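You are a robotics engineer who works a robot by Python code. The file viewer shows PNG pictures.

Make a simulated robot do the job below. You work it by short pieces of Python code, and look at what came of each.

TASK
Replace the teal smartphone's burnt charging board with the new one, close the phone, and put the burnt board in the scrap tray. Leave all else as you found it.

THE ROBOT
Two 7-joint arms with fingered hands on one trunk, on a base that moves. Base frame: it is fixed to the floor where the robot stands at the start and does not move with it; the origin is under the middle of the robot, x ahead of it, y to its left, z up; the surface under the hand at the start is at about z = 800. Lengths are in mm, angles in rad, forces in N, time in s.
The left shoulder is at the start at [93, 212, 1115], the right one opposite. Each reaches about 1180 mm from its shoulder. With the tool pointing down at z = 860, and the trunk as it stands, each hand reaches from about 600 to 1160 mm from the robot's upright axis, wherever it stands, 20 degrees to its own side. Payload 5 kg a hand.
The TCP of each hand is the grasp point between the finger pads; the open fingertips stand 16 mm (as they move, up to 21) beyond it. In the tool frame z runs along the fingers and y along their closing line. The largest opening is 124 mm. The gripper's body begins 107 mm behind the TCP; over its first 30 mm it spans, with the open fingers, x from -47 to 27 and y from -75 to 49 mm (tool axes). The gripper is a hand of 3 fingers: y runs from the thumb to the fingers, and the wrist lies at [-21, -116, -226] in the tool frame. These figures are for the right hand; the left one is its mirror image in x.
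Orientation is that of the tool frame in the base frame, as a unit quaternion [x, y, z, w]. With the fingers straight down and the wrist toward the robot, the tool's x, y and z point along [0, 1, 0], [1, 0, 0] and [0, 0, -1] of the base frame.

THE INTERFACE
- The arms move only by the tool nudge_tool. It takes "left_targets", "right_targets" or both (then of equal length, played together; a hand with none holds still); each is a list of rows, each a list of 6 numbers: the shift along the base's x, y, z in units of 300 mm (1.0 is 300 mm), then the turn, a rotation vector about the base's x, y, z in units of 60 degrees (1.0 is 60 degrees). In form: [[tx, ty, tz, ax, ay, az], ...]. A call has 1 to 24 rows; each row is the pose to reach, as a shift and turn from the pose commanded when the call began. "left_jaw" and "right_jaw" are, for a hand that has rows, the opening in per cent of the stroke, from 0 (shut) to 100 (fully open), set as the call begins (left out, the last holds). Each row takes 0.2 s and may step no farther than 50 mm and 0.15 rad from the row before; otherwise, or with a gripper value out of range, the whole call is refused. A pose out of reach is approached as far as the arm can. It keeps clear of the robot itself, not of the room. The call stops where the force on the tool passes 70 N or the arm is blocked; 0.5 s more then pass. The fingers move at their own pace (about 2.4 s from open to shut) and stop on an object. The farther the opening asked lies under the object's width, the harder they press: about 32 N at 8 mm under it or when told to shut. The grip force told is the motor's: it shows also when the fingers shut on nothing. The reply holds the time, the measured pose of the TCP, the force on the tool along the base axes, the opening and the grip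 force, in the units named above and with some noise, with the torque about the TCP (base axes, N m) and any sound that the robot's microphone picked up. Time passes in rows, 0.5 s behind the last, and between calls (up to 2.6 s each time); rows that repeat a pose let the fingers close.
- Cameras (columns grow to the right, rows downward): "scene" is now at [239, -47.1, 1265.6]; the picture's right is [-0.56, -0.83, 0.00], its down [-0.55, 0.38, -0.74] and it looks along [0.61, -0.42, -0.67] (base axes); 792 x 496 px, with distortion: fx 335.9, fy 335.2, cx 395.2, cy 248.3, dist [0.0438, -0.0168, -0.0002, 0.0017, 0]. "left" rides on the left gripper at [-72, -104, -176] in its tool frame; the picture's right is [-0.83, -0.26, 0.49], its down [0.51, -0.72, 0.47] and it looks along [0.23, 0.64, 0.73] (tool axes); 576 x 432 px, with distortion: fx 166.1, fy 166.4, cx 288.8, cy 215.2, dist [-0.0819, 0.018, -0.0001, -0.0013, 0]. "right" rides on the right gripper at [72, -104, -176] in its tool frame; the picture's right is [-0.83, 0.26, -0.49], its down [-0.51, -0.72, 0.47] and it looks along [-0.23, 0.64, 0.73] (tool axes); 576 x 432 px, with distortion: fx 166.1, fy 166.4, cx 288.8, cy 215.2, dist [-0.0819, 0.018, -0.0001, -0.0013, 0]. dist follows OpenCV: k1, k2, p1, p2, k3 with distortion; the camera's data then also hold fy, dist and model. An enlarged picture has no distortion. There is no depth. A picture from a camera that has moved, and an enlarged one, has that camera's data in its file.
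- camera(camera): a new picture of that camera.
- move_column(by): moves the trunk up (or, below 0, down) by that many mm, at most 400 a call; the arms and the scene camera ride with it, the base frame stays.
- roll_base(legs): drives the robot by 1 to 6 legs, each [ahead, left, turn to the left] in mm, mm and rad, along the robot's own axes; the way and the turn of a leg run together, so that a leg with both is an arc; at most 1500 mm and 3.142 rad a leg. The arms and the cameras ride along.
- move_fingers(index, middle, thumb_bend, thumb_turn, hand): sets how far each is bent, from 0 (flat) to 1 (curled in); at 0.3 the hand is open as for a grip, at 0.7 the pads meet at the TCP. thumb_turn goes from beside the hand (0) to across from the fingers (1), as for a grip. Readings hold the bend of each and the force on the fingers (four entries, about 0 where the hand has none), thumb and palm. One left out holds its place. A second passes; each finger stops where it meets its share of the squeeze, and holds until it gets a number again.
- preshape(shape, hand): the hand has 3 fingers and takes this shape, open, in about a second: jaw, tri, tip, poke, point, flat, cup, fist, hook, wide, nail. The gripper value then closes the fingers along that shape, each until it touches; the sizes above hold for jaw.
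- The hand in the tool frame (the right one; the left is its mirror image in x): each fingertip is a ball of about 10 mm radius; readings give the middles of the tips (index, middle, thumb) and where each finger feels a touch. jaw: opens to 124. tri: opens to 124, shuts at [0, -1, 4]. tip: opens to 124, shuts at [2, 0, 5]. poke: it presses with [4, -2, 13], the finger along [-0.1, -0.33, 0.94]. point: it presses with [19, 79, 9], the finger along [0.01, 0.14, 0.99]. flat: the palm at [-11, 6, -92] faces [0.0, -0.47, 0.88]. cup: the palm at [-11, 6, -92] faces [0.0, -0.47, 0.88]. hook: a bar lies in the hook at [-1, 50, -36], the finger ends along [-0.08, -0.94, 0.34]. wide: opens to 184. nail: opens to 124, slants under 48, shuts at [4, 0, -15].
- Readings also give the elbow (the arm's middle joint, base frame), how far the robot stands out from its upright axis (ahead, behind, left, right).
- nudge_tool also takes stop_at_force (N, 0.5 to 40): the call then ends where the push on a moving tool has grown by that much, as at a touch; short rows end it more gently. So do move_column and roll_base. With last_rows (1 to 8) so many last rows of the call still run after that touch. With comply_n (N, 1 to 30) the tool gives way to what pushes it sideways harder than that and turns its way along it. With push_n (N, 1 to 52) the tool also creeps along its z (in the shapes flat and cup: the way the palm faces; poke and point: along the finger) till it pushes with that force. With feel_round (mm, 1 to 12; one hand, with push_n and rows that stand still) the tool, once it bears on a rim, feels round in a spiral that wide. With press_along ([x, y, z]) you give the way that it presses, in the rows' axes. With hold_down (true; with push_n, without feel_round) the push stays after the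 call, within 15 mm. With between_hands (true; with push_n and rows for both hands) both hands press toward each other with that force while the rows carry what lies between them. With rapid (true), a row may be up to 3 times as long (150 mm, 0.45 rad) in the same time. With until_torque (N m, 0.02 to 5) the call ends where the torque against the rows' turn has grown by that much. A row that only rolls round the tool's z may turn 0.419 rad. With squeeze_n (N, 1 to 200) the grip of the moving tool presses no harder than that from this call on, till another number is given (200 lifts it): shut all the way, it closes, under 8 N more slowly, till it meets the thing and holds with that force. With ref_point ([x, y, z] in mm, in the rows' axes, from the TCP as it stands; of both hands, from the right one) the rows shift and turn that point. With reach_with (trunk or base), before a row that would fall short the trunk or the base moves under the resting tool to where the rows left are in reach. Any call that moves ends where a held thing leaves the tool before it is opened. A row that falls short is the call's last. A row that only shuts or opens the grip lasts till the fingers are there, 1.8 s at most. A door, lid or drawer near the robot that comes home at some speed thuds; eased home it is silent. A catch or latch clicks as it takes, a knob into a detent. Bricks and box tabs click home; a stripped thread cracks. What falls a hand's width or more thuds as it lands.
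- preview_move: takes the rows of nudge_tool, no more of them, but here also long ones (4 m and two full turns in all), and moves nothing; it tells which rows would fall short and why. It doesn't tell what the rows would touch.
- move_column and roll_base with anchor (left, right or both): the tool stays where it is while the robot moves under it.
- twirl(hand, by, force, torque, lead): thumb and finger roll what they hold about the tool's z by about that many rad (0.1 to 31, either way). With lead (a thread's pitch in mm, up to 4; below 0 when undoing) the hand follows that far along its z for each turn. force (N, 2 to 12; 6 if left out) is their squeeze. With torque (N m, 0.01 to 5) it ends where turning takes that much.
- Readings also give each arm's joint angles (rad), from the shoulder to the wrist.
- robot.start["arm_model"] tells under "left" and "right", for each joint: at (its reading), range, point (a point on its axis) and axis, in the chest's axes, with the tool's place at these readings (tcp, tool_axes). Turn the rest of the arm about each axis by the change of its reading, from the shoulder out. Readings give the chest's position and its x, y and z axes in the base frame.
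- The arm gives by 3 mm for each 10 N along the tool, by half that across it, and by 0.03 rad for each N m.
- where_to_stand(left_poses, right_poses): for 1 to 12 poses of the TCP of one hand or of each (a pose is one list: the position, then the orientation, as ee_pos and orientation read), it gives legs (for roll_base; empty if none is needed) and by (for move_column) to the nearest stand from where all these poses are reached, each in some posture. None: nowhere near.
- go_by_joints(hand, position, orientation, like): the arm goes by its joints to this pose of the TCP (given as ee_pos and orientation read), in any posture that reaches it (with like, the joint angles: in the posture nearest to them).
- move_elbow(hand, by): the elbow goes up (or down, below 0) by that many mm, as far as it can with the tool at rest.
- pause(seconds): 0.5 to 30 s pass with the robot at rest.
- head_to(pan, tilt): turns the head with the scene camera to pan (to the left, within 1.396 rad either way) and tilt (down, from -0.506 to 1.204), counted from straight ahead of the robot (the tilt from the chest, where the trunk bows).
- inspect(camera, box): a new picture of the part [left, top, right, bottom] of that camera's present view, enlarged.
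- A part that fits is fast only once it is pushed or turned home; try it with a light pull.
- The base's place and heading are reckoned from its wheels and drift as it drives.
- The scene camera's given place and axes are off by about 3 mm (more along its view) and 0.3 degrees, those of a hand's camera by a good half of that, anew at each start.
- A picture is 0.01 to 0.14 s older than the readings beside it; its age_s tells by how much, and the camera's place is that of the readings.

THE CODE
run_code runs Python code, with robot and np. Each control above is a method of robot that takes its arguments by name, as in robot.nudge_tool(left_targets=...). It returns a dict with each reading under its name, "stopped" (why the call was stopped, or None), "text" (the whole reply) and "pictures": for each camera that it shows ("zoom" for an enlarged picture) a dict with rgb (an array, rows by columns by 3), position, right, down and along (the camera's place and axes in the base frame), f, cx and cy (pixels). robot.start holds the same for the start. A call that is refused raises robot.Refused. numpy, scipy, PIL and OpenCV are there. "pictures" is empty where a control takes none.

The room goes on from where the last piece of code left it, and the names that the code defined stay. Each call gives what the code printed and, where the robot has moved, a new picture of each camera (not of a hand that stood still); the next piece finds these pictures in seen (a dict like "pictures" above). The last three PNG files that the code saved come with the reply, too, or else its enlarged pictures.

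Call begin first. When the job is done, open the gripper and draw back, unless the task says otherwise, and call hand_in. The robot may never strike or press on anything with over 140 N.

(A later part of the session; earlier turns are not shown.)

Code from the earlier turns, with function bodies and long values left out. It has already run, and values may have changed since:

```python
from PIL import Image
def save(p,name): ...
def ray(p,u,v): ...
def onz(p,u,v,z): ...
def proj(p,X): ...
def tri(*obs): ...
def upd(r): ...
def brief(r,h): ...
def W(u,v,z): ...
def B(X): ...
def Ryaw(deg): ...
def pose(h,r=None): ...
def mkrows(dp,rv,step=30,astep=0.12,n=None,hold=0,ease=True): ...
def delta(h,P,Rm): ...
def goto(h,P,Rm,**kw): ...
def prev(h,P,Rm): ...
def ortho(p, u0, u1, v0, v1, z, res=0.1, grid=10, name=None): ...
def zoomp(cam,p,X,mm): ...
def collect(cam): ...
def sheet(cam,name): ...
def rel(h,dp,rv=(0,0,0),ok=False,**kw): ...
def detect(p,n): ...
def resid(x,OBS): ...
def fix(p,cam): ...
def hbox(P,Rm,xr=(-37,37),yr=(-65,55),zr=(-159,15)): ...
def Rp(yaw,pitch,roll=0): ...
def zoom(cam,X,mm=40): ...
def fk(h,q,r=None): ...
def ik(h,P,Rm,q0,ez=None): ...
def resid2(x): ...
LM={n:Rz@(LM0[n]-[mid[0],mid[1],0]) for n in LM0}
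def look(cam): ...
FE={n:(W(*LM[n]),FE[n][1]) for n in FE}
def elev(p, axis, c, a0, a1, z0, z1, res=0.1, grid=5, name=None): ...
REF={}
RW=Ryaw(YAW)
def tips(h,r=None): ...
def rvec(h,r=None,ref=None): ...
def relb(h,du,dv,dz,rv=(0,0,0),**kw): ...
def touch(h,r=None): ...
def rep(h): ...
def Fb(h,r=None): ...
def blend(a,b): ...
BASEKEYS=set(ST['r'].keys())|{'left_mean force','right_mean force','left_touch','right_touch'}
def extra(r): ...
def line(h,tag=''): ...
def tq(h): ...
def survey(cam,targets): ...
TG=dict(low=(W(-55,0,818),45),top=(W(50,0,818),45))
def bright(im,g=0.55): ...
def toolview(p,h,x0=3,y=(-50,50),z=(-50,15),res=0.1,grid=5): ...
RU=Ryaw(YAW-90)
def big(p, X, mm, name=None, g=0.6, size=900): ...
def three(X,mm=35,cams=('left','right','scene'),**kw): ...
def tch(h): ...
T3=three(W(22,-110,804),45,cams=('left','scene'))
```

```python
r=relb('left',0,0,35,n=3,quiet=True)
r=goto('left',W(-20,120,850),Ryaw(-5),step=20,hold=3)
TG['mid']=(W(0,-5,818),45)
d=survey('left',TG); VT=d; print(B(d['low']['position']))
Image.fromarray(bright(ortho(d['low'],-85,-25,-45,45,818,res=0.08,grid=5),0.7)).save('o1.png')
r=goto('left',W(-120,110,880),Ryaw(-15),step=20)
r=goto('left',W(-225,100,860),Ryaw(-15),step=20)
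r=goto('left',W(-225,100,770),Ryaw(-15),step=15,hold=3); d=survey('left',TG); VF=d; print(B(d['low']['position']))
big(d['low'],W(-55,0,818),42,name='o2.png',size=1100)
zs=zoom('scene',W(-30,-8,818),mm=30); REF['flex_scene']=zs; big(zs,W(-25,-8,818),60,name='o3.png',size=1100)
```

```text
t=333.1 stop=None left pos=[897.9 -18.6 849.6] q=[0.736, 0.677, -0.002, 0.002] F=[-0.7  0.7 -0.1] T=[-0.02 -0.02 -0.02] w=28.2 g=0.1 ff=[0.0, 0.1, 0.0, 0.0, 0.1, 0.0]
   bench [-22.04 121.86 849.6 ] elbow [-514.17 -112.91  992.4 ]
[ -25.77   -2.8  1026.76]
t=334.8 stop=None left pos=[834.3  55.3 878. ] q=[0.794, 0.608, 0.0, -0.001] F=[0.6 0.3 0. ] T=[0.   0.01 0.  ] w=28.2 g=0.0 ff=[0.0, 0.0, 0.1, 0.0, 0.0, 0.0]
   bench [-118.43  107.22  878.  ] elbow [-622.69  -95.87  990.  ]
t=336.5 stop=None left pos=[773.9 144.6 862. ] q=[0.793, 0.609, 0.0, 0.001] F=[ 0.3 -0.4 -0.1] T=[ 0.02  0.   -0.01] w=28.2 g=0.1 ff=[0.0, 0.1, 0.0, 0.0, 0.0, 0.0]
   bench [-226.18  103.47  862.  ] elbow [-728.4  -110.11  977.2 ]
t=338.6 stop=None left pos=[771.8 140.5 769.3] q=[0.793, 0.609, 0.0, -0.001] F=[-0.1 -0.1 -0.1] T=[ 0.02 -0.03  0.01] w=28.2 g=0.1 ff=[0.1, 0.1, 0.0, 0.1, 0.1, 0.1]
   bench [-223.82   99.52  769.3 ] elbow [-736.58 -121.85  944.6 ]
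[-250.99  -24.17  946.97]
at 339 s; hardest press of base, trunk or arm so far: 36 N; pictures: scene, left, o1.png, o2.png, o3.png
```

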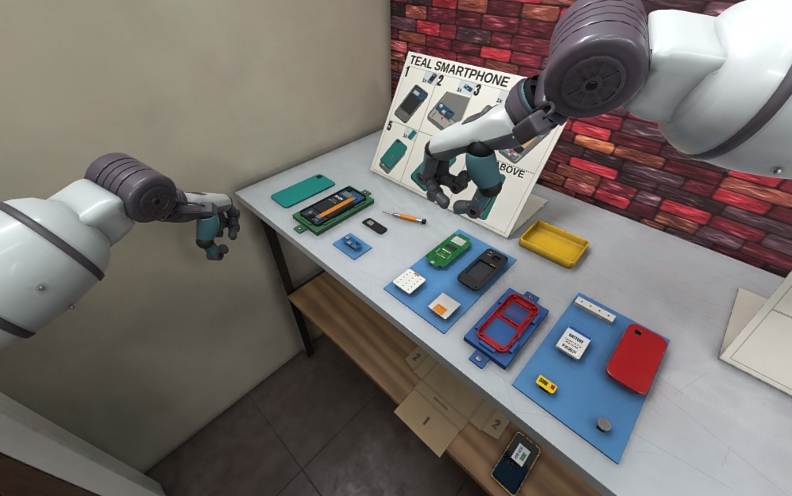

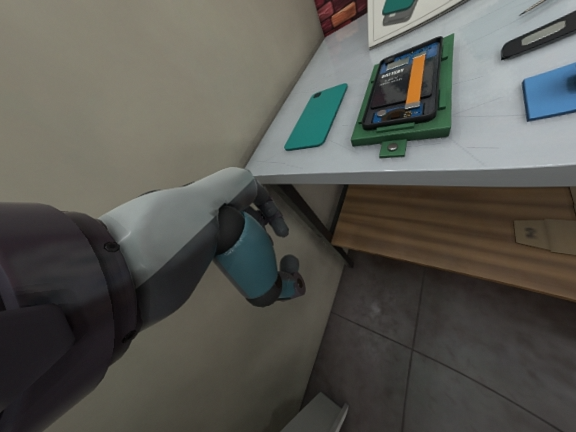

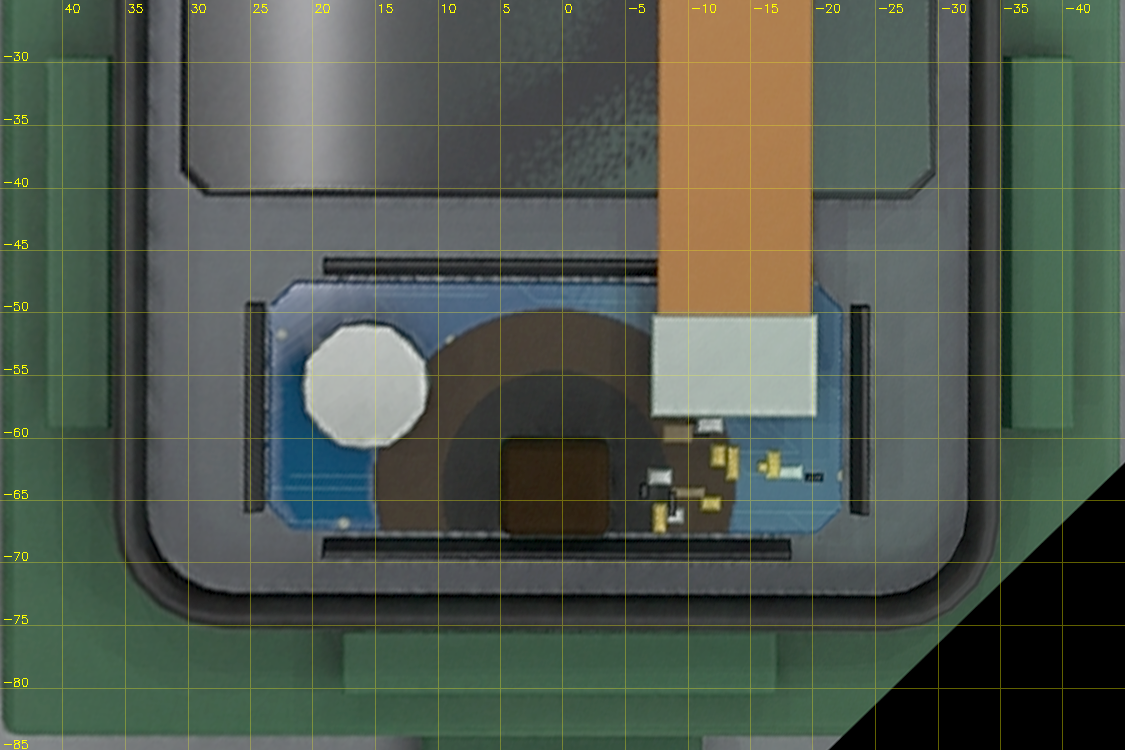

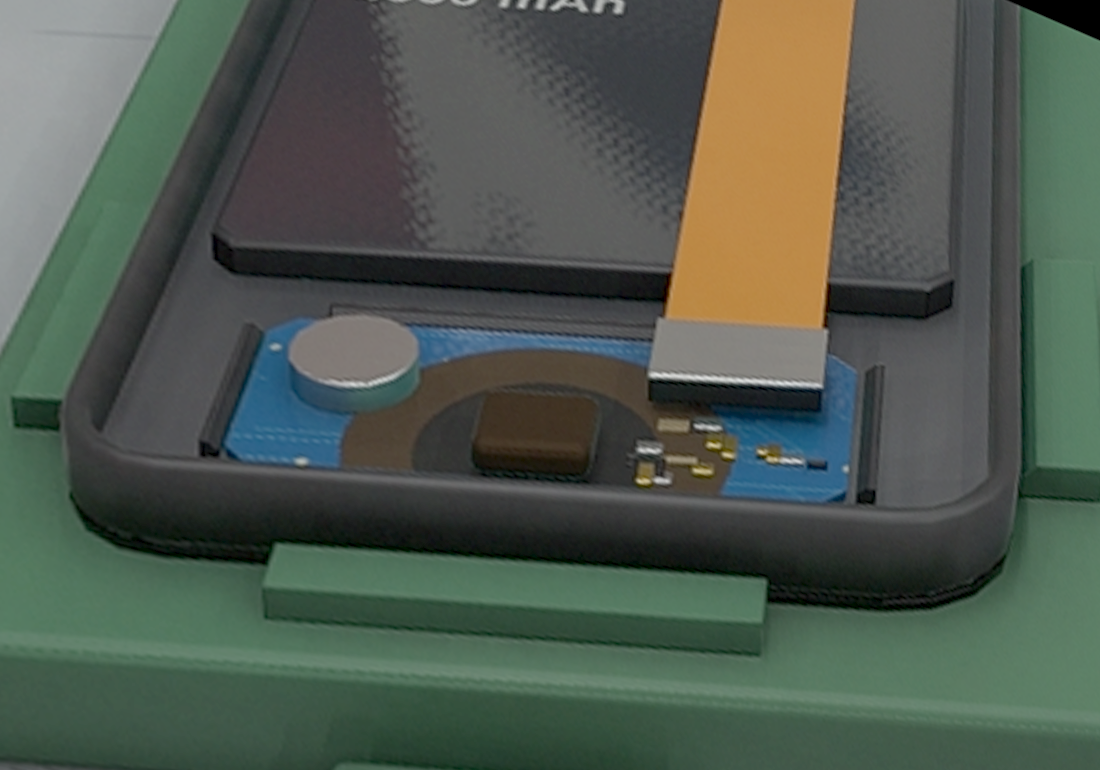

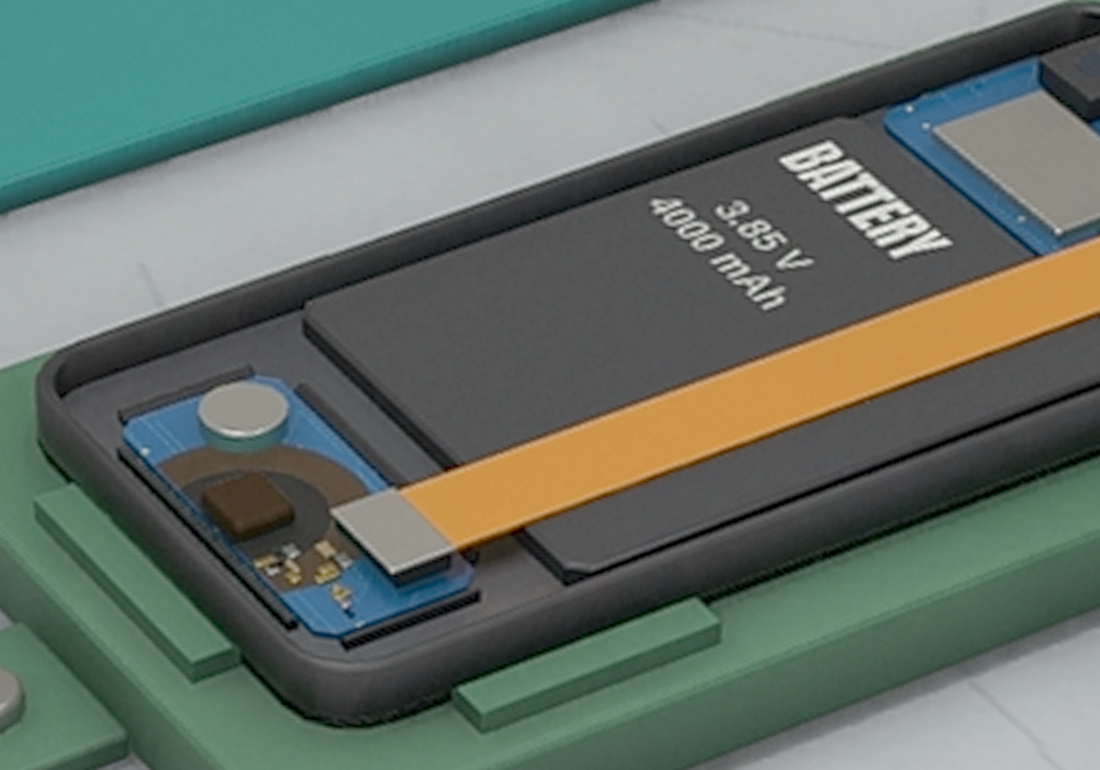

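```python
qF=big(VF['low'],W(-55,0,818),42,size=1100)
def topuv(x,y): return proj(VT['low'],W(-25-y*0.08,45-x*0.08,818))
PK={'ribFL':((344,692),(264,590)),'ribFR':((775,692),(765,621)),'ribBL':((344,633),(275,543)),'ribBR':((775,633),(767,577)),
 'conBL':((652,316),(657,319)),'conBR':((817,316),(828,329)),'conFR':((817,415),(824,384)),'conFL':((652,415),(649,372)),
 'coin':((366,385),(354,349)),'batL':((208,189),(232,247)),'batR':((910,191),(927,287)),'dot1':((344,523),(301,462)),'dot2':((282,334),(276,347)),
 'bribL':((254,511),(208,440)),'bribR':((859,513),(868,487)),'usb':((555,486),(535,418)),'rim':((560,612),(540,490))}
for n,(a,b_) in PK.items():
    X,e=tri((VT['low'],*topuv(*a)),(qF,*b_)); print(n,B(X),e)
for v in (VT,VF):
    for n in FE:
        if v[n] is None: continue
        q=detect(v[n],n)
        if q is not None: print(n,B(q[0]),LM[n])
```

```text
ribFL [-80.81  17.37 816.15] [0.29, 0.29]
ribFR [-80.71 -17.62 816.59] [0.52, 0.52]
ribBL [-75.93  17.43 816.7 ] [0.18, 0.18]
ribBR [-75.91 -17.52 816.81] [0.44, 0.44]
conBL [-49.87  -7.37 821.33] [0.28, 0.28]
conBR [-49.87 -20.43 821.41] [0.35, 0.35]
conFR [-57.65 -20.46 821.43] [0.39, 0.39]
conFL [-57.64  -7.44 821.47] [0.35, 0.35]
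coin [-55.43  15.27 820.37] [0.24, 0.24]
batL [-40.    27.99 819.43] [0.16, 0.16]
batR [-40.14 -27.9  819.84] [0.31, 0.31]
dot1 [-66.9   17.29 817.57] [0.24, 0.24]
dot2 [-51.73  22.22 817.68] [0.27, 0.27]
bribL [-65.81  24.45 818.21] [0.2, 0.2]
bribR [-65.99 -24.15 818.19] [0.45, 0.45]
usb [-63.4    0.32 820.53] [0.24, 0.24]
rim [-73.19  -0.68 820.99] [0.84, 0.84]
bolt1 [-98.     0.33 806.85] [-98.51  -0.   806.85]
bolt2 [ 99.12   0.2  806.85] [ 98.51   0.   806.85]
bolt1 [-96.59  -0.25 806.85] [-98.51  -0.   806.85]
at 339 s; hardest press of base, trunk or arm so far: 36 N; pictures: none, as the robot has not moved
```

```python
REF['flex_left_low']=zoom('left',W(-55,0,819),mm=30); REF['flex_left_top']=zoom('left',W(45,-10,820),mm=25)
r=goto('right',W(0,-120,900),RW,step=25,jaw=9,squeeze_n=6)
r=goto('right',W(-4.5,-14,850),RW,step=15,hold=2)
REF['flex_right_low']=zoom('right',W(-55,0,819),mm=45)
r=goto('right',W(-4.5,-14,821),RW,step=8,hold=3)
print(r['right_fingertips'],rvec('right'))
T3=three(W(-3,-14,822),35)
```

```text
t=341.0 stop=None right pos=[ 704.9 -166.5  899.4] q=[0.486, 0.874, -0.001, -0.001] F=[-0.9 -0.6  0.2] T=[-0.01  0.01 -0.01] w=10.0 g=0.0 ff=[0.0, 0.1, 0.0, 0.0, 0.0, 0.0]
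   bench [   0.78 -120.22  899.4 ] elbow [ 173.86 -648.63 1107.3 ]
t=343.3 stop=None right pos=[ 791.6 -105.7  850.9] q=[0.486, 0.874, -0.001, 0.001] F=[ 0.5 -0.5  0.5] T=[-0.06  0.    0.02] w=10.0 g=0.0 ff=[0.0, 0.0, 0.0, 0.0, 0.1, 0.0]
   bench [ -4.69 -14.47 850.9 ] elbow [ 133.27 -553.91 1082.4 ]
t=344.8 stop=None right pos=[ 793.3 -103.9  819.5] q=[0.481, 0.877, 0.0, 0.001] F=[-1.  -0.1 -0.1] T=[-0.06  0.05  0.03] w=10.0 g=0.0 ff=[0.1, 0.0, 0.1, 0.0, 0.1, 0.0]
   bench [ -5.32 -12.07 819.5 ] elbow [ 134.5  -555.15 1069.6 ]
[[5.4, 16.0, -14.0], [-13.1, -4.3, -57.2], [2.8, -16.4, -15.7]] [ 0.06 -0.1   0.43]
at 345 s; hardest press of base, trunk or arm so far: 36 N; pictures: scene, right, o1.png, o2.png, o3.png
```

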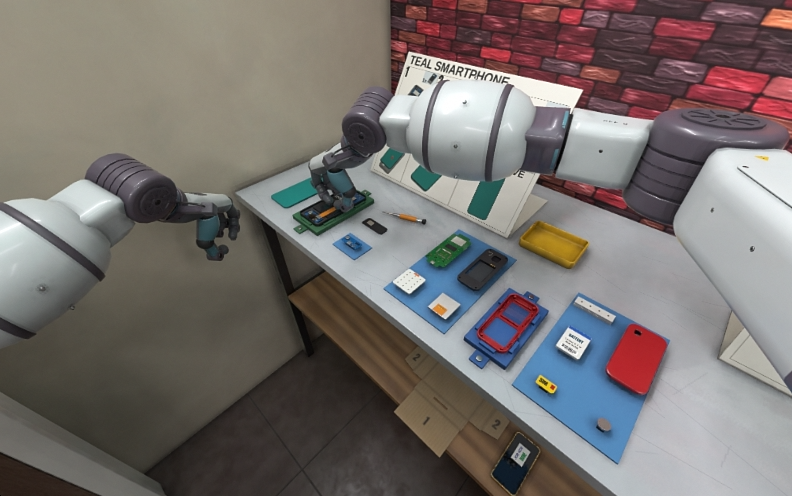

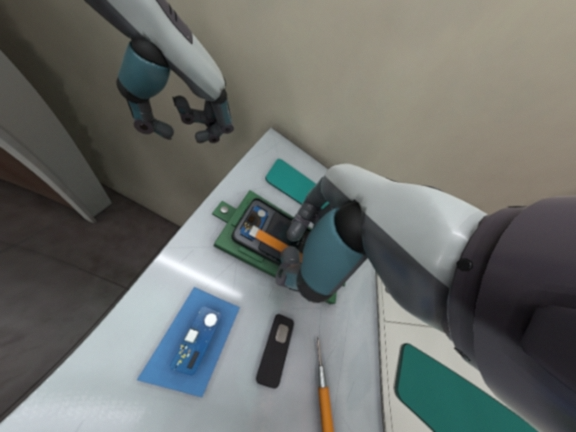

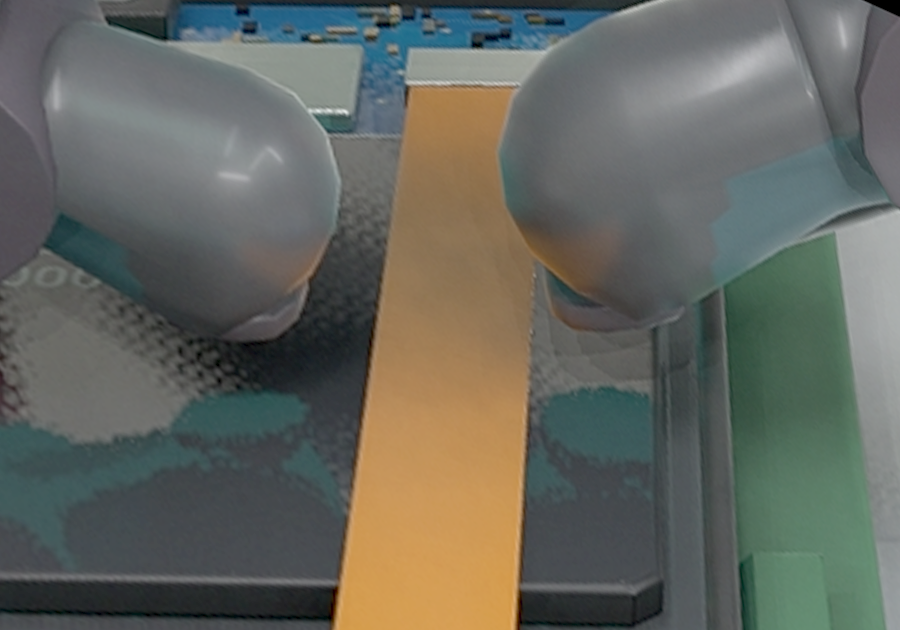

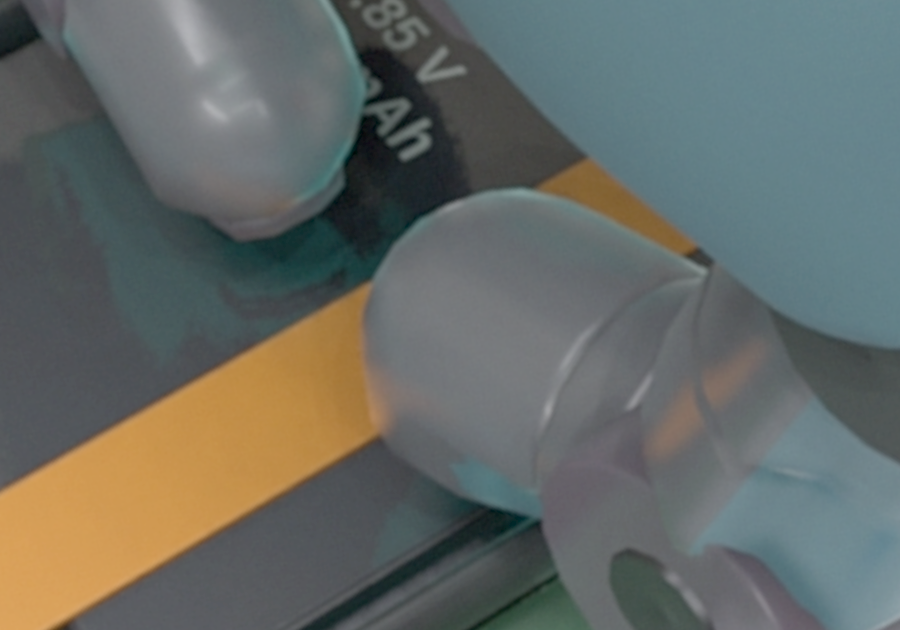

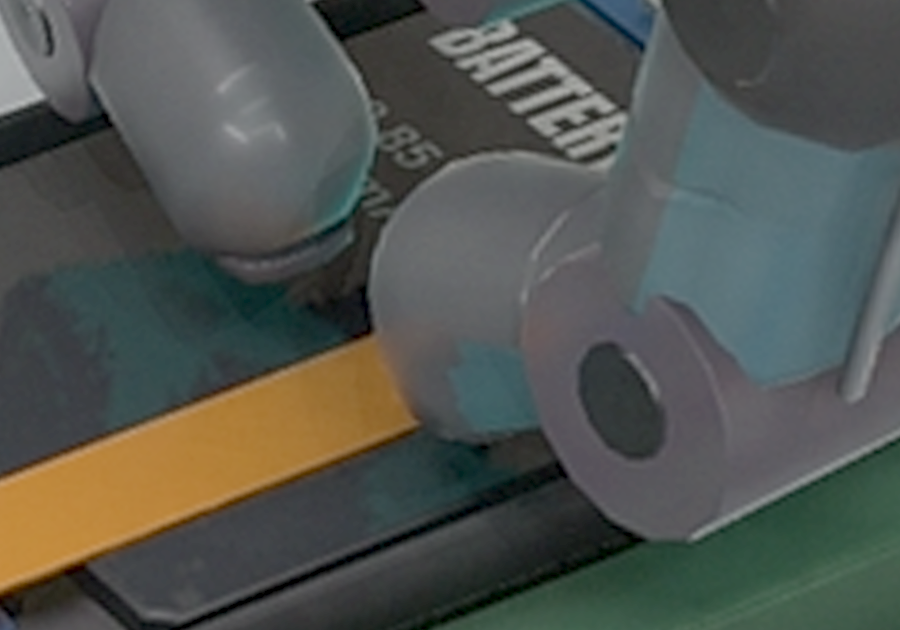

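```python
r=relb('right',0.3,-1.6,-1,n=2,hold=2,quiet=True); line('right')
r=relb('right',0,0,-8,n=16,stop_at_force=2.0,quiet=True); line('right'); tch('right')
r=relb('right',0,0,-0.7,n=1,hold=3,quiet=True); line('right'); tch('right')
T3=three(W(-3,-14,822),25,cams=('left',))
```

```text
[ -4.3 -14.1 818.2] F [ 0.3 -0.1  0.2] w 10.0 g 0.0 [0.0, 0.0, 0.0] ["right joints allow a turn about the tool's z of: [2.967, -1.92]"] 
 [ -5.3 -14.5 814.7] F [0.9 0.1 0.9] w 11.0 g 0.0 [0.0, 0.0, 0.2] ["right joints allow a turn about the tool's z of: [2.967, -1.92]"] stopped in row 13 (right hand): the force on the tool changed by as much as was asked; the
     touch None tips [[5.4, 16.0, -14.0], [3.7, -17.1, -16.0]] T [-0.01  0.01  0.  ]
 [ -5.1 -14.6 814.7] F [0.  0.3 0.5] w 11.0 g 0.0 [0.0, 0.1, 0.1] ["right joints allow a turn about the tool's z of: [2.967, -1.92]"] 
     touch None tips [[5.4, 16.0, -14.0], [3.7, -17.1, -16.0]] T [0.04 0.   0.01]
at 350 s; hardest press of base, trunk or arm so far: 36 N; pictures: scene, right, o1.png
```

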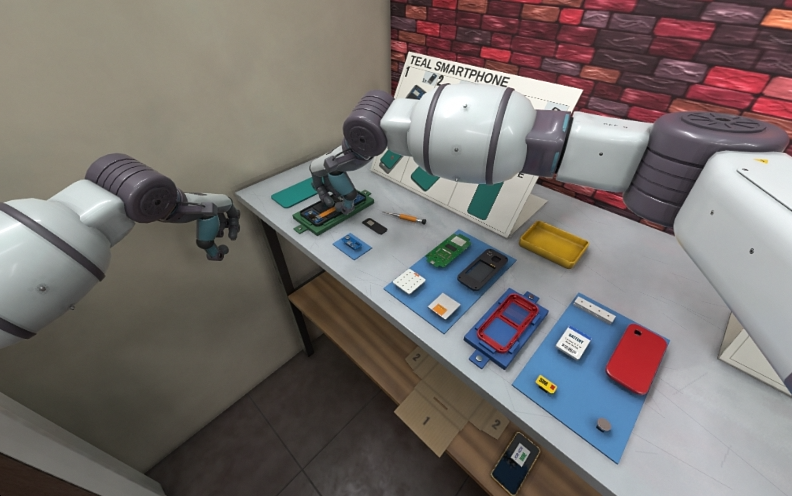

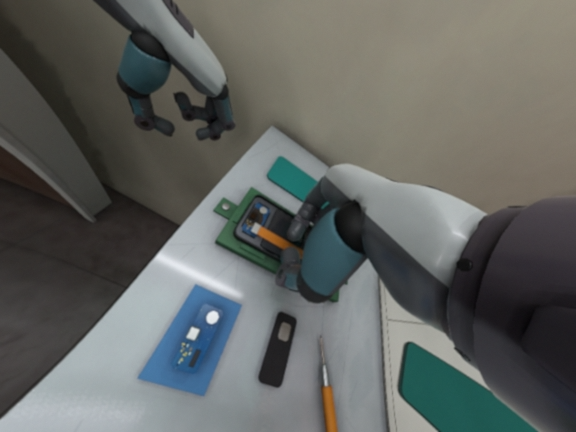

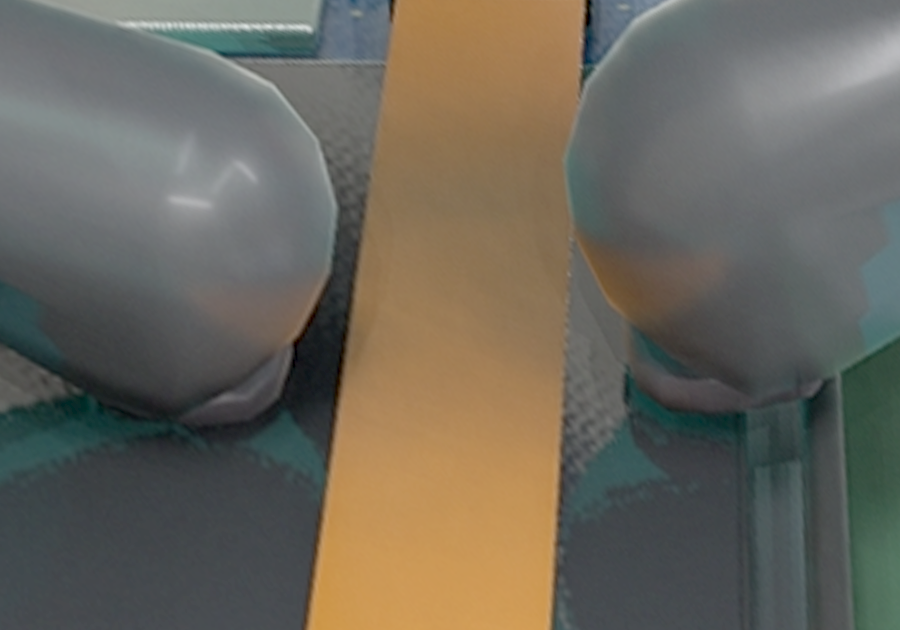

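```python
def extra(r): return [f'{k}: {r[k]}' for k in r if k not in BASEKEYS and 'so far' not in k and 'joints allow' not in k]+[l for l in r['text'].split('\n') if l.split(':')[0] not in r and l.strip() and 'joints allow' not in l]
r=relb('right',0,0,-1.0,n=1,hold=3,quiet=True); line('right'); tch('right')
r=relb('right',0,0,0,n=8,jaw=0,squeeze_n=6,push_n=2.5,quiet=True,ok=True); line('right'); tch('right')
T3=three(W(-3,-14,822),25)
```

```text
[ -4.3 -13.6 813.4] F [0.2 0.1 2.7] w 11.1 g 0.1 [2.1, 0.1, 0.4]  
     touch [[9.6, 9.0, -5.0], None, [2.9, -19.3, -5.5]] tips [[5.4, 16.0, -14.0], [3.0, -15.9, -17.6]] T [-0.03  0.02  0.  ]
 [ -4.8 -12.9 813. ] F [-0.   3.   2.5] w 1.6 g 5.1 [4.8, 0.1, 0.0]  
     touch [[7.7, 3.9, -5.7], None, None] tips [[6.2, 12.1, -15.2], [3.2, -8.6, -17.3]] T [-0.01  0.03 -0.06]
at 353 s; hardest press of base, trunk or arm so far: 36 N; pictures: scene, right, o1.png, o2.png, o3.png
```

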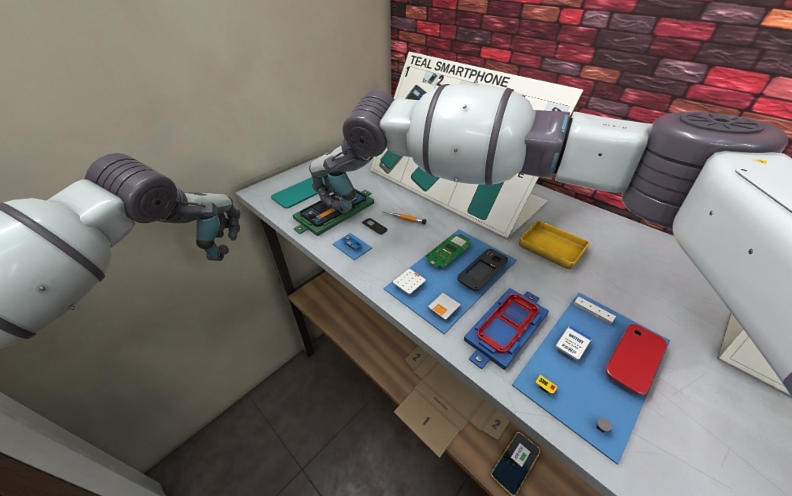

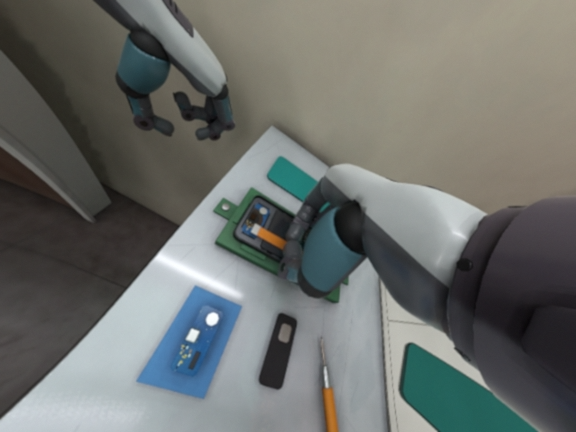

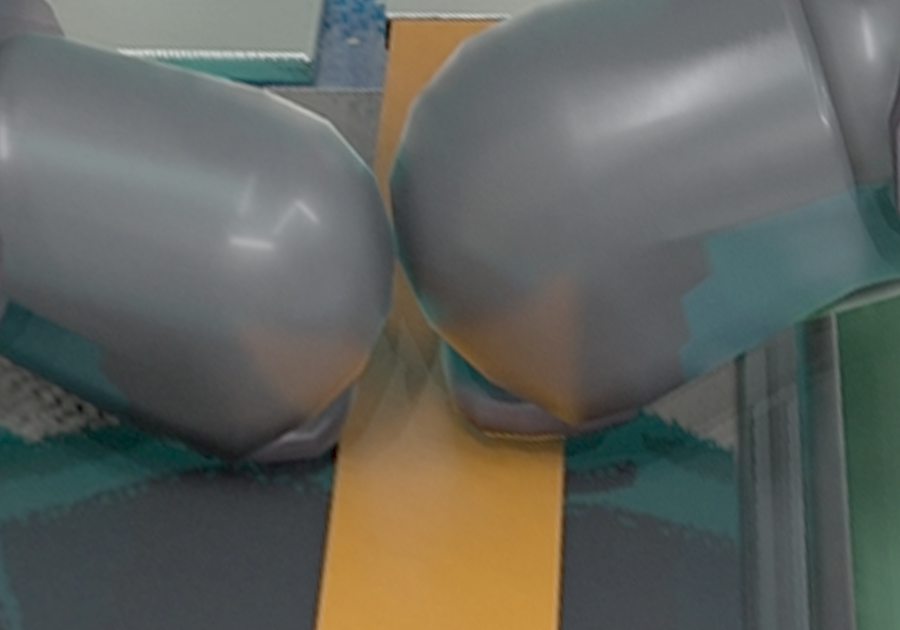

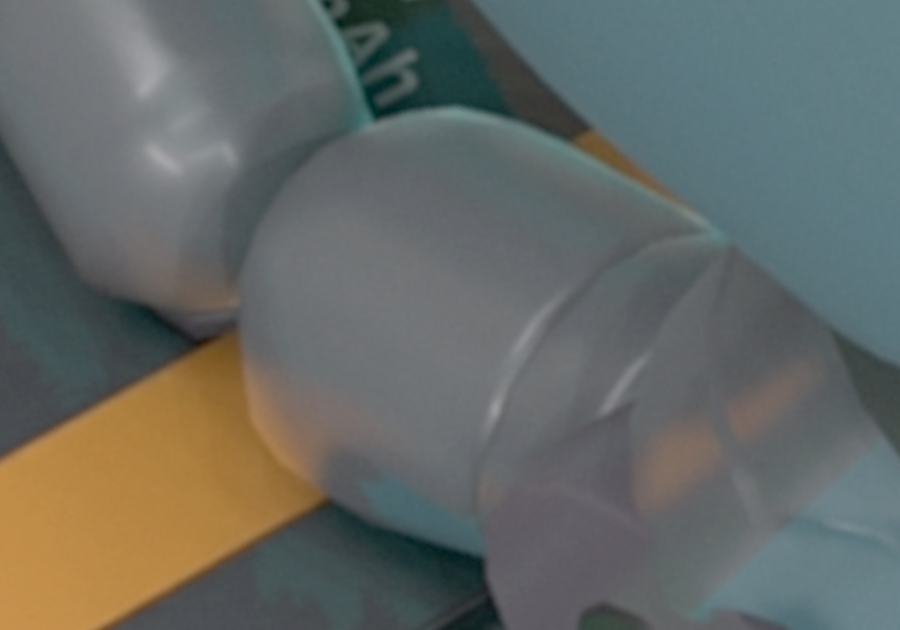

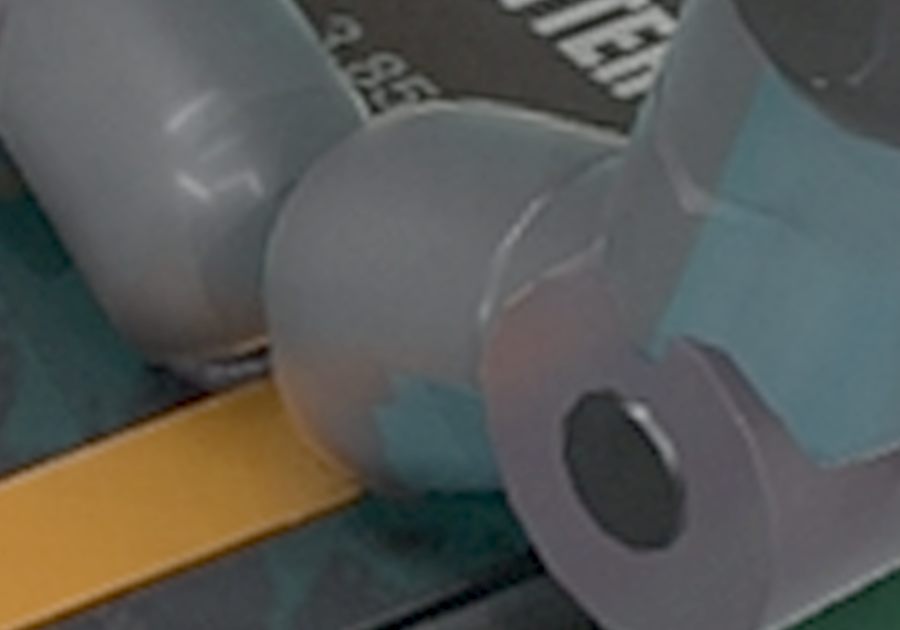

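```python
r=relb('right',0,0,0,n=4,jaw=6.8,quiet=True); line('right'); tch('right')
r=relb('right',0,0,3.5,n=2,hold=1,quiet=True); line('right')
r=relb('right',0,0.6,0,rv=(3,0,0),n=3,hold=3,quiet=True); line('right'); tch('right')
T3=three(W(-3,-14,822),25,cams=('left',))
```

```text
[ -4.8 -12.3 813.1] F [0.1 0.7 0.4] w 8.4 g 0.1 [0.0, 0.0, 0.1]  
     touch None tips [[6.2, 14.0, -15.3], [2.8, -15.0, -16.9]] T [-0.01  0.04  0.04]
 [ -3.8 -14.4 815.2] F [-0.1  0.2 -0.3] w 8.4 g 0.0 [0.1, 0.0, 0.0]  
 [ -4.3 -11.9 816.3] F [ 0.  -0.1 -0.4] w 8.4 g 0.1 [0.1, 0.0, 0.1]  
     touch None tips [[6.2, 14.0, -15.3], [2.8, -15.0, -16.9]] T [-0.02 -0.01 -0.02]
at 357 s; hardest press of base, trunk or arm so far: 36 N; pictures: scene, right, o1.png
```

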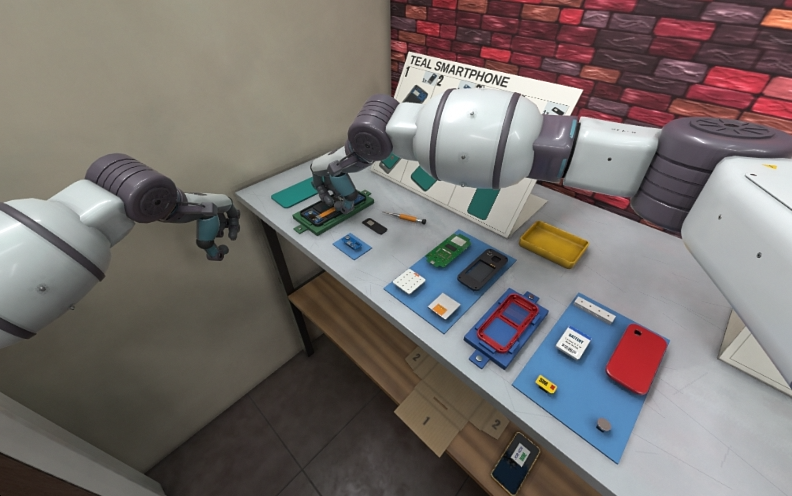

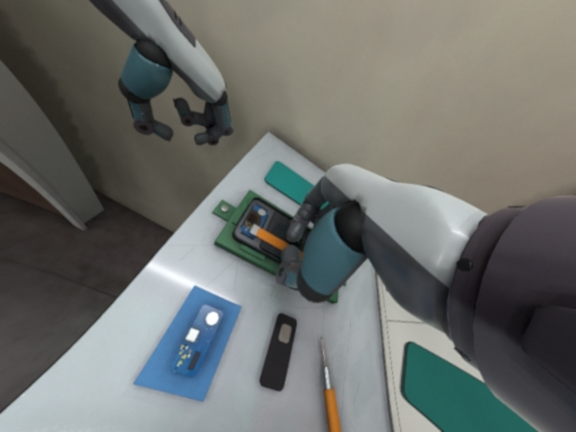

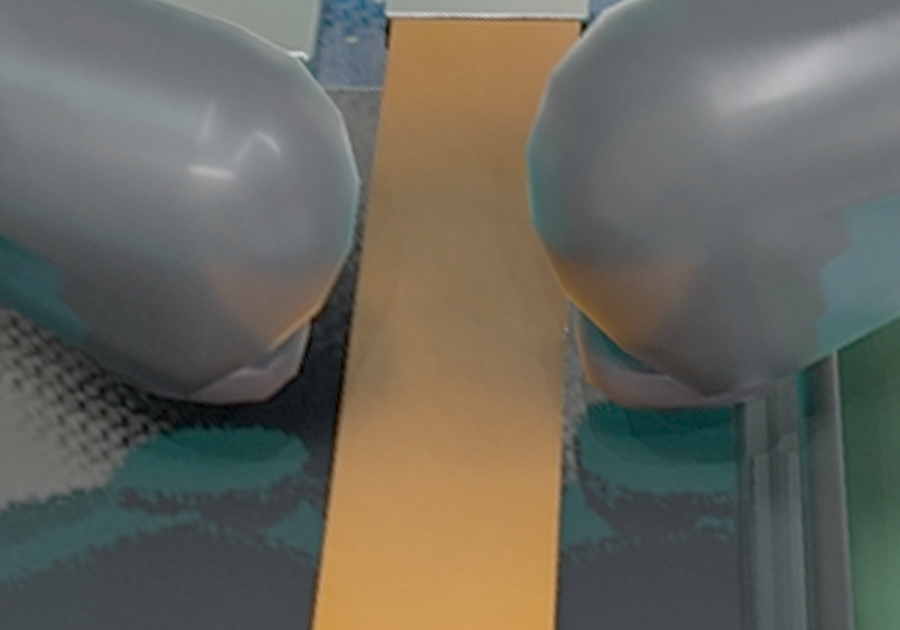

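```python
r=relb('right',0,-0.2,-6,n=12,stop_at_force=2.0,quiet=True); line('right'); tch('right')
for i in range(5):
    r=relb('right',0,0,-0.7,n=1,hold=2,quiet=True); line('right'); tch('right')
    if Fb('right')[2]>4.2: break
T3=three(W(-3,-14,822),25,cams=('left',))
```

```text
[ -3.9 -12.1 815.4] F [0.3 1.5 1.4] w 8.3 g 0.1 [0.0, 0.0, 1.6]  stopped in row 8 (right hand): the force on the tool changed by as much as was asked; the 
     touch [None, None, [2.0, -20.0, -5.9]] tips [[6.2, 14.0, -15.3], [2.8, -15.1, -15.3]] T [-0.02 -0.01  0.  ]
 [ -3.9 -12.1 815.1] F [-0.3  0.7  1.5] w 9.3 g 0.1 [0.0, 0.0, 2.3]  
     touch [None, None, [2.1, -20.0, -7.3]] tips [[6.2, 14.0, -15.3], [3.2, -14.8, -17.0]] T [-0.05 -0.    0.02]
 [ -4.  -12.2 815. ] F [0.1 0.4 4.1] w 9.3 g 0.1 [0.0, 0.2, 3.9]  
     touch [None, None, [1.7, -19.4, -7.1]] tips [[6.2, 14.0, -15.3], [3.2, -14.8, -17.0]] T [-0.08  0.03  0.04]
 [ -4.1 -12.5 815.4] F [ 1.  -0.2  5.9] w 8.4 g 0.1 [0.0, 0.0, 5.7]  
     touch [None, None, [1.9, -19.6, -6.7]] tips [[6.2, 14.0, -15.3], [2.9, -14.9, -16.4]] T [-0.13  0.01 -0.02]
at 361 s; hardest press of base, trunk or arm so far: 36 N; pictures: scene, o1.png
```

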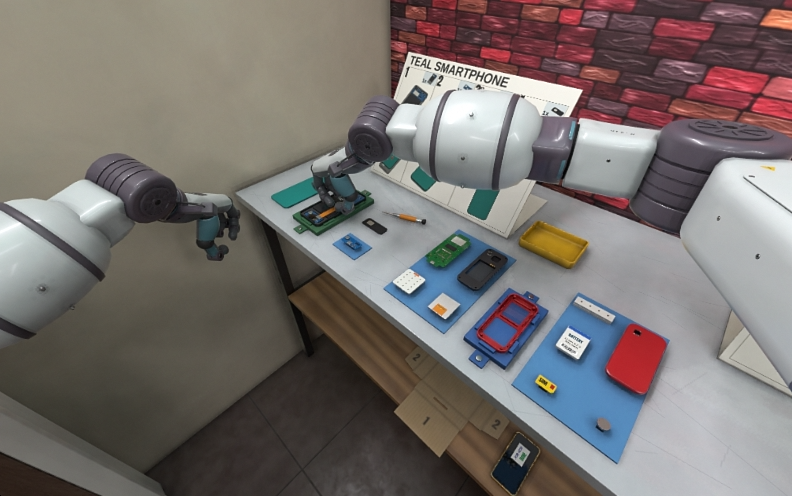

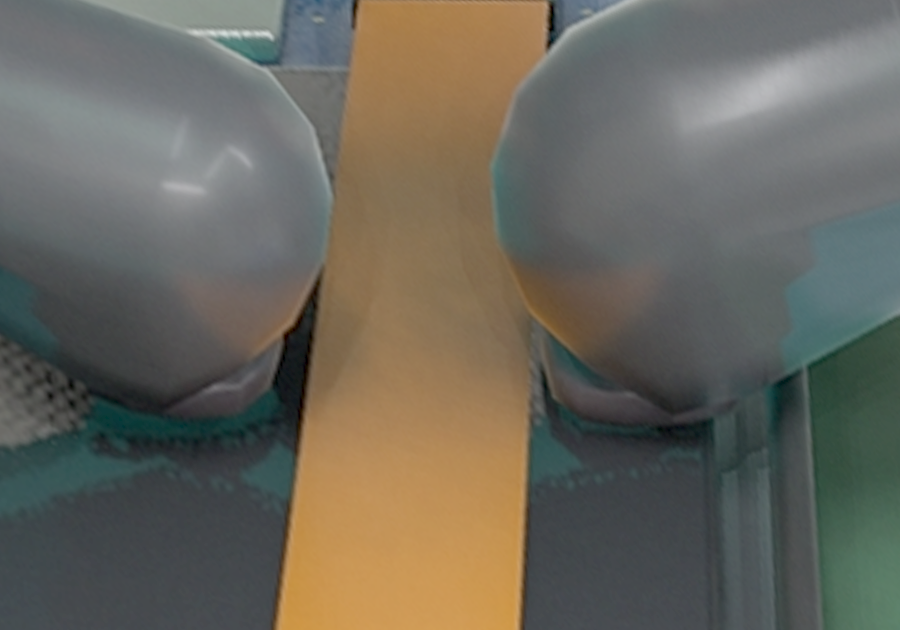

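```python
ROLL=3
for i in range(5):
    r=relb('right',0,0.05,-0.15,rv=(-0.5,0,0),n=1,hold=2,quiet=True); ROLL-=0.5; line('right',ROLL); tch('right')
    if r['right_finger forces'][0]>1.2: break
T3=three(W(-3,-14,822),25,cams=('left',))
```

```text
2.5 [ -3.7 -12.6 815. ] F [0.9 1.  5.1] w 8.9 g 0.2 [0.0, 0.0, 5.0]  
     touch [None, None, [2.9, -19.9, -6.5]] tips [[6.2, 14.0, -15.3], [3.3, -15.5, -16.5]] T [-0.08  0.03  0.03]
2.0 [ -3.3 -14.1 814.4] F [0.5 1.4 4. ] w 9.3 g 0.1 [0.0, 0.0, 4.5]  
     touch [None, None, [3.2, -19.7, -7.7]] tips [[6.2, 14.0, -15.3], [3.3, -15.5, -16.5]] T [-0.05 -0.03 -0.02]
1.5 [ -3.8 -14.5 814.6] F [0.5 1.2 3.8] w 8.8 g 0.0 [0.0, 0.0, 4.2]  
     touch [None, None, [3.3, -20.2, -7.2]] tips [[6.2, 14.0, -15.3], [3.3, -15.2, -16.0]] T [-0.07 -0.02 -0.04]
1.0 [ -4.1 -13.8 813.6] F [-0.3  1.5  3.6] w 8.8 g 0.1 [0.0, 0.0, 4.6]  
     touch [None, None, [3.1, -19.9, -7.0]] tips [[6.2, 14.0, -15.3], [2.4, -15.1, -15.4]] T [-0.09 -0.01 -0.03]
0.5 [ -3.8 -14.2 813.1] F [0.4 0.9 4.8] w 8.9 g 0.1 [0.0, 0.0, 5.3]  
     touch [None, None, [3.1, -20.1, -7.1]] tips [[6.2, 14.0, -15.3], [3.2, -15.4, -16.7]] T [-0.11 -0.01  0.05]
at 365 s; hardest press of base, trunk or arm so far: 36 N; pictures: scene, o1.png
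```

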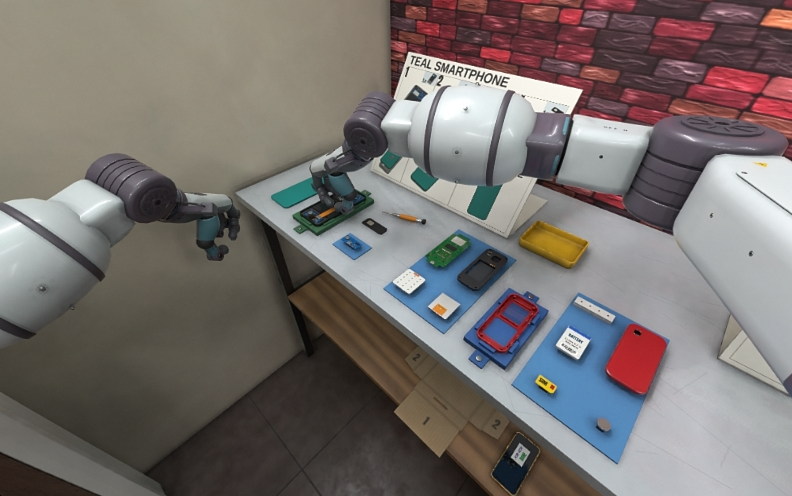

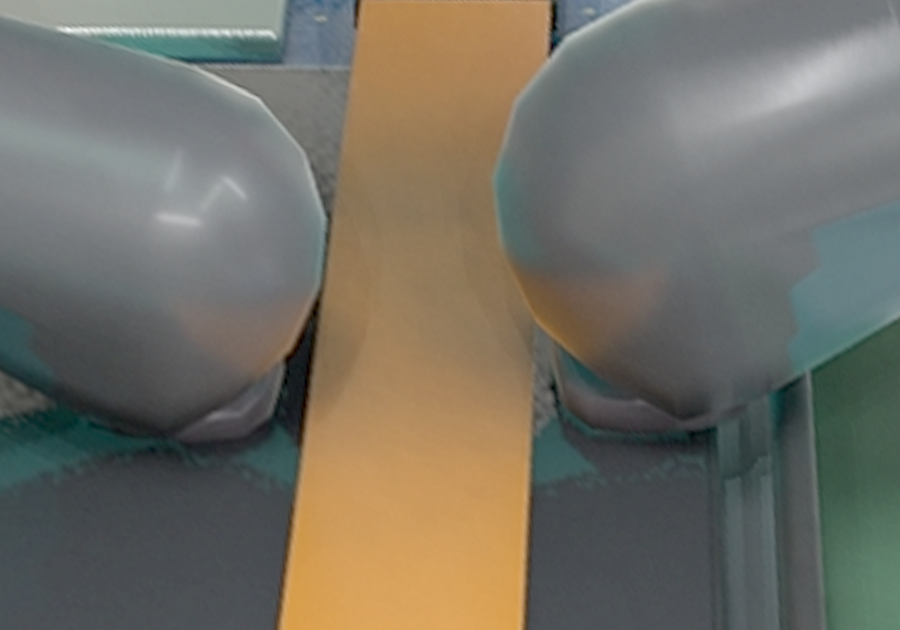

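```python
r=relb('right',0,0,0,n=8,jaw=0,squeeze_n=6,quiet=True,ok=True); line('right'); tch('right')
T3=three(W(-3,-14,822),25,cams=('left',))
```

```text
[ -5.3 -13.  812.8] F [-0.2 -0.1  5.1] w 6.3 g 5.4 [4.5, 0.0, 6.7]  
     touch [[7.1, 5.5, -5.7], None, [-1.4, -10.4, -6.4]] tips [[5.8, 12.1, -15.0], [2.8, -14.1, -17.0]] T [-0.02  0.   -0.05]
at 367 s; hardest press of base, trunk or arm so far: 36 N; pictures: scene, o1.png
```

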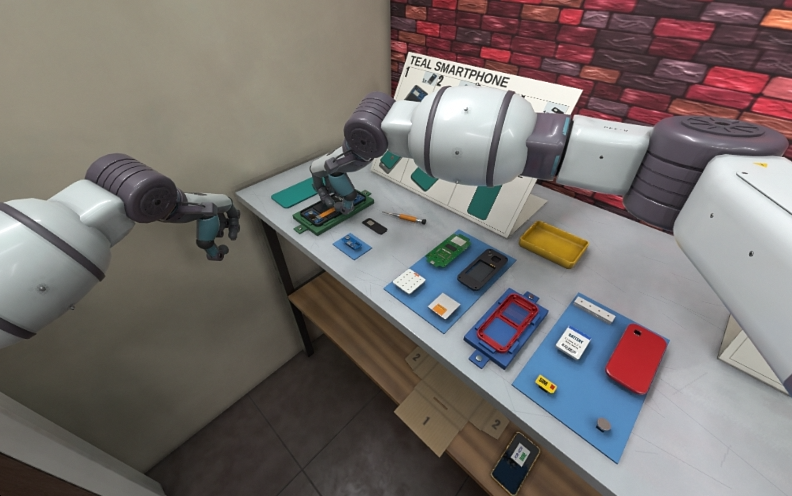

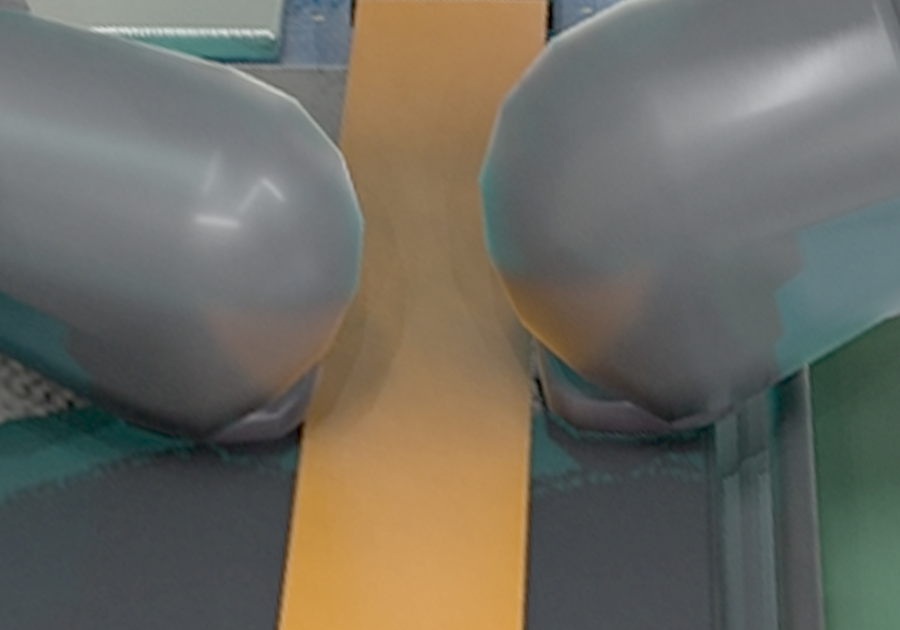

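```python
REF['flex_grip']=three(W(-3,-14,822),25); REF['flex_grip_right_low']=zoom('right',W(-50,-10,819),mm=35)
r=relb('right',0,0,0,n=4,jaw=0,squeeze_n=13,quiet=True,ok=True); line('right'); tch('right')
for i in range(14):
    if r['stopped'] or extra(r) or r['right_gripper_width']<2.5: break
    dz=0.17+(0.25 if Fb('right')[2]>3.5 else 0)
    r=relb('right',0,0.05,dz,rv=(0.5,0,0),n=1,hold=2,quiet=True,ok=True); ROLL+=0.5; line('right',ROLL); tch('right')
T3=three(W(-3,-14,822),60,cams=('left','scene'))
```

```text
[ -5.3 -13.  812.8] F [-0.8  0.1  4.5] w 6.3 g 4.9 [4.3, 0.0, 6.7]  
     touch [[7.1, 6.7, -6.2], None, [-0.7, -11.5, -5.7]] tips [[5.8, 12.1, -15.0], [2.8, -14.1, -17.0]] T [-0.05  0.05 -0.04]
1.0 [ -5.2 -12.8 812.9] F [-0.1  2.3  2.8] w 3.7 g 5.2 [3.7, 0.0, 0.1]  stopped in row 3 (right hand): the held thing left the tool; the commanded pose is now the
     touch [[7.4, 4.2, -5.8], None, None] tips [[5.9, 10.8, -14.9], [3.0, -10.9, -18.5]] T [-0.02  0.07 -0.05]
at 369 s; hardest press of base, trunk or arm so far: 36 N; pictures: scene, o3.png, o1.png, o2.png
```

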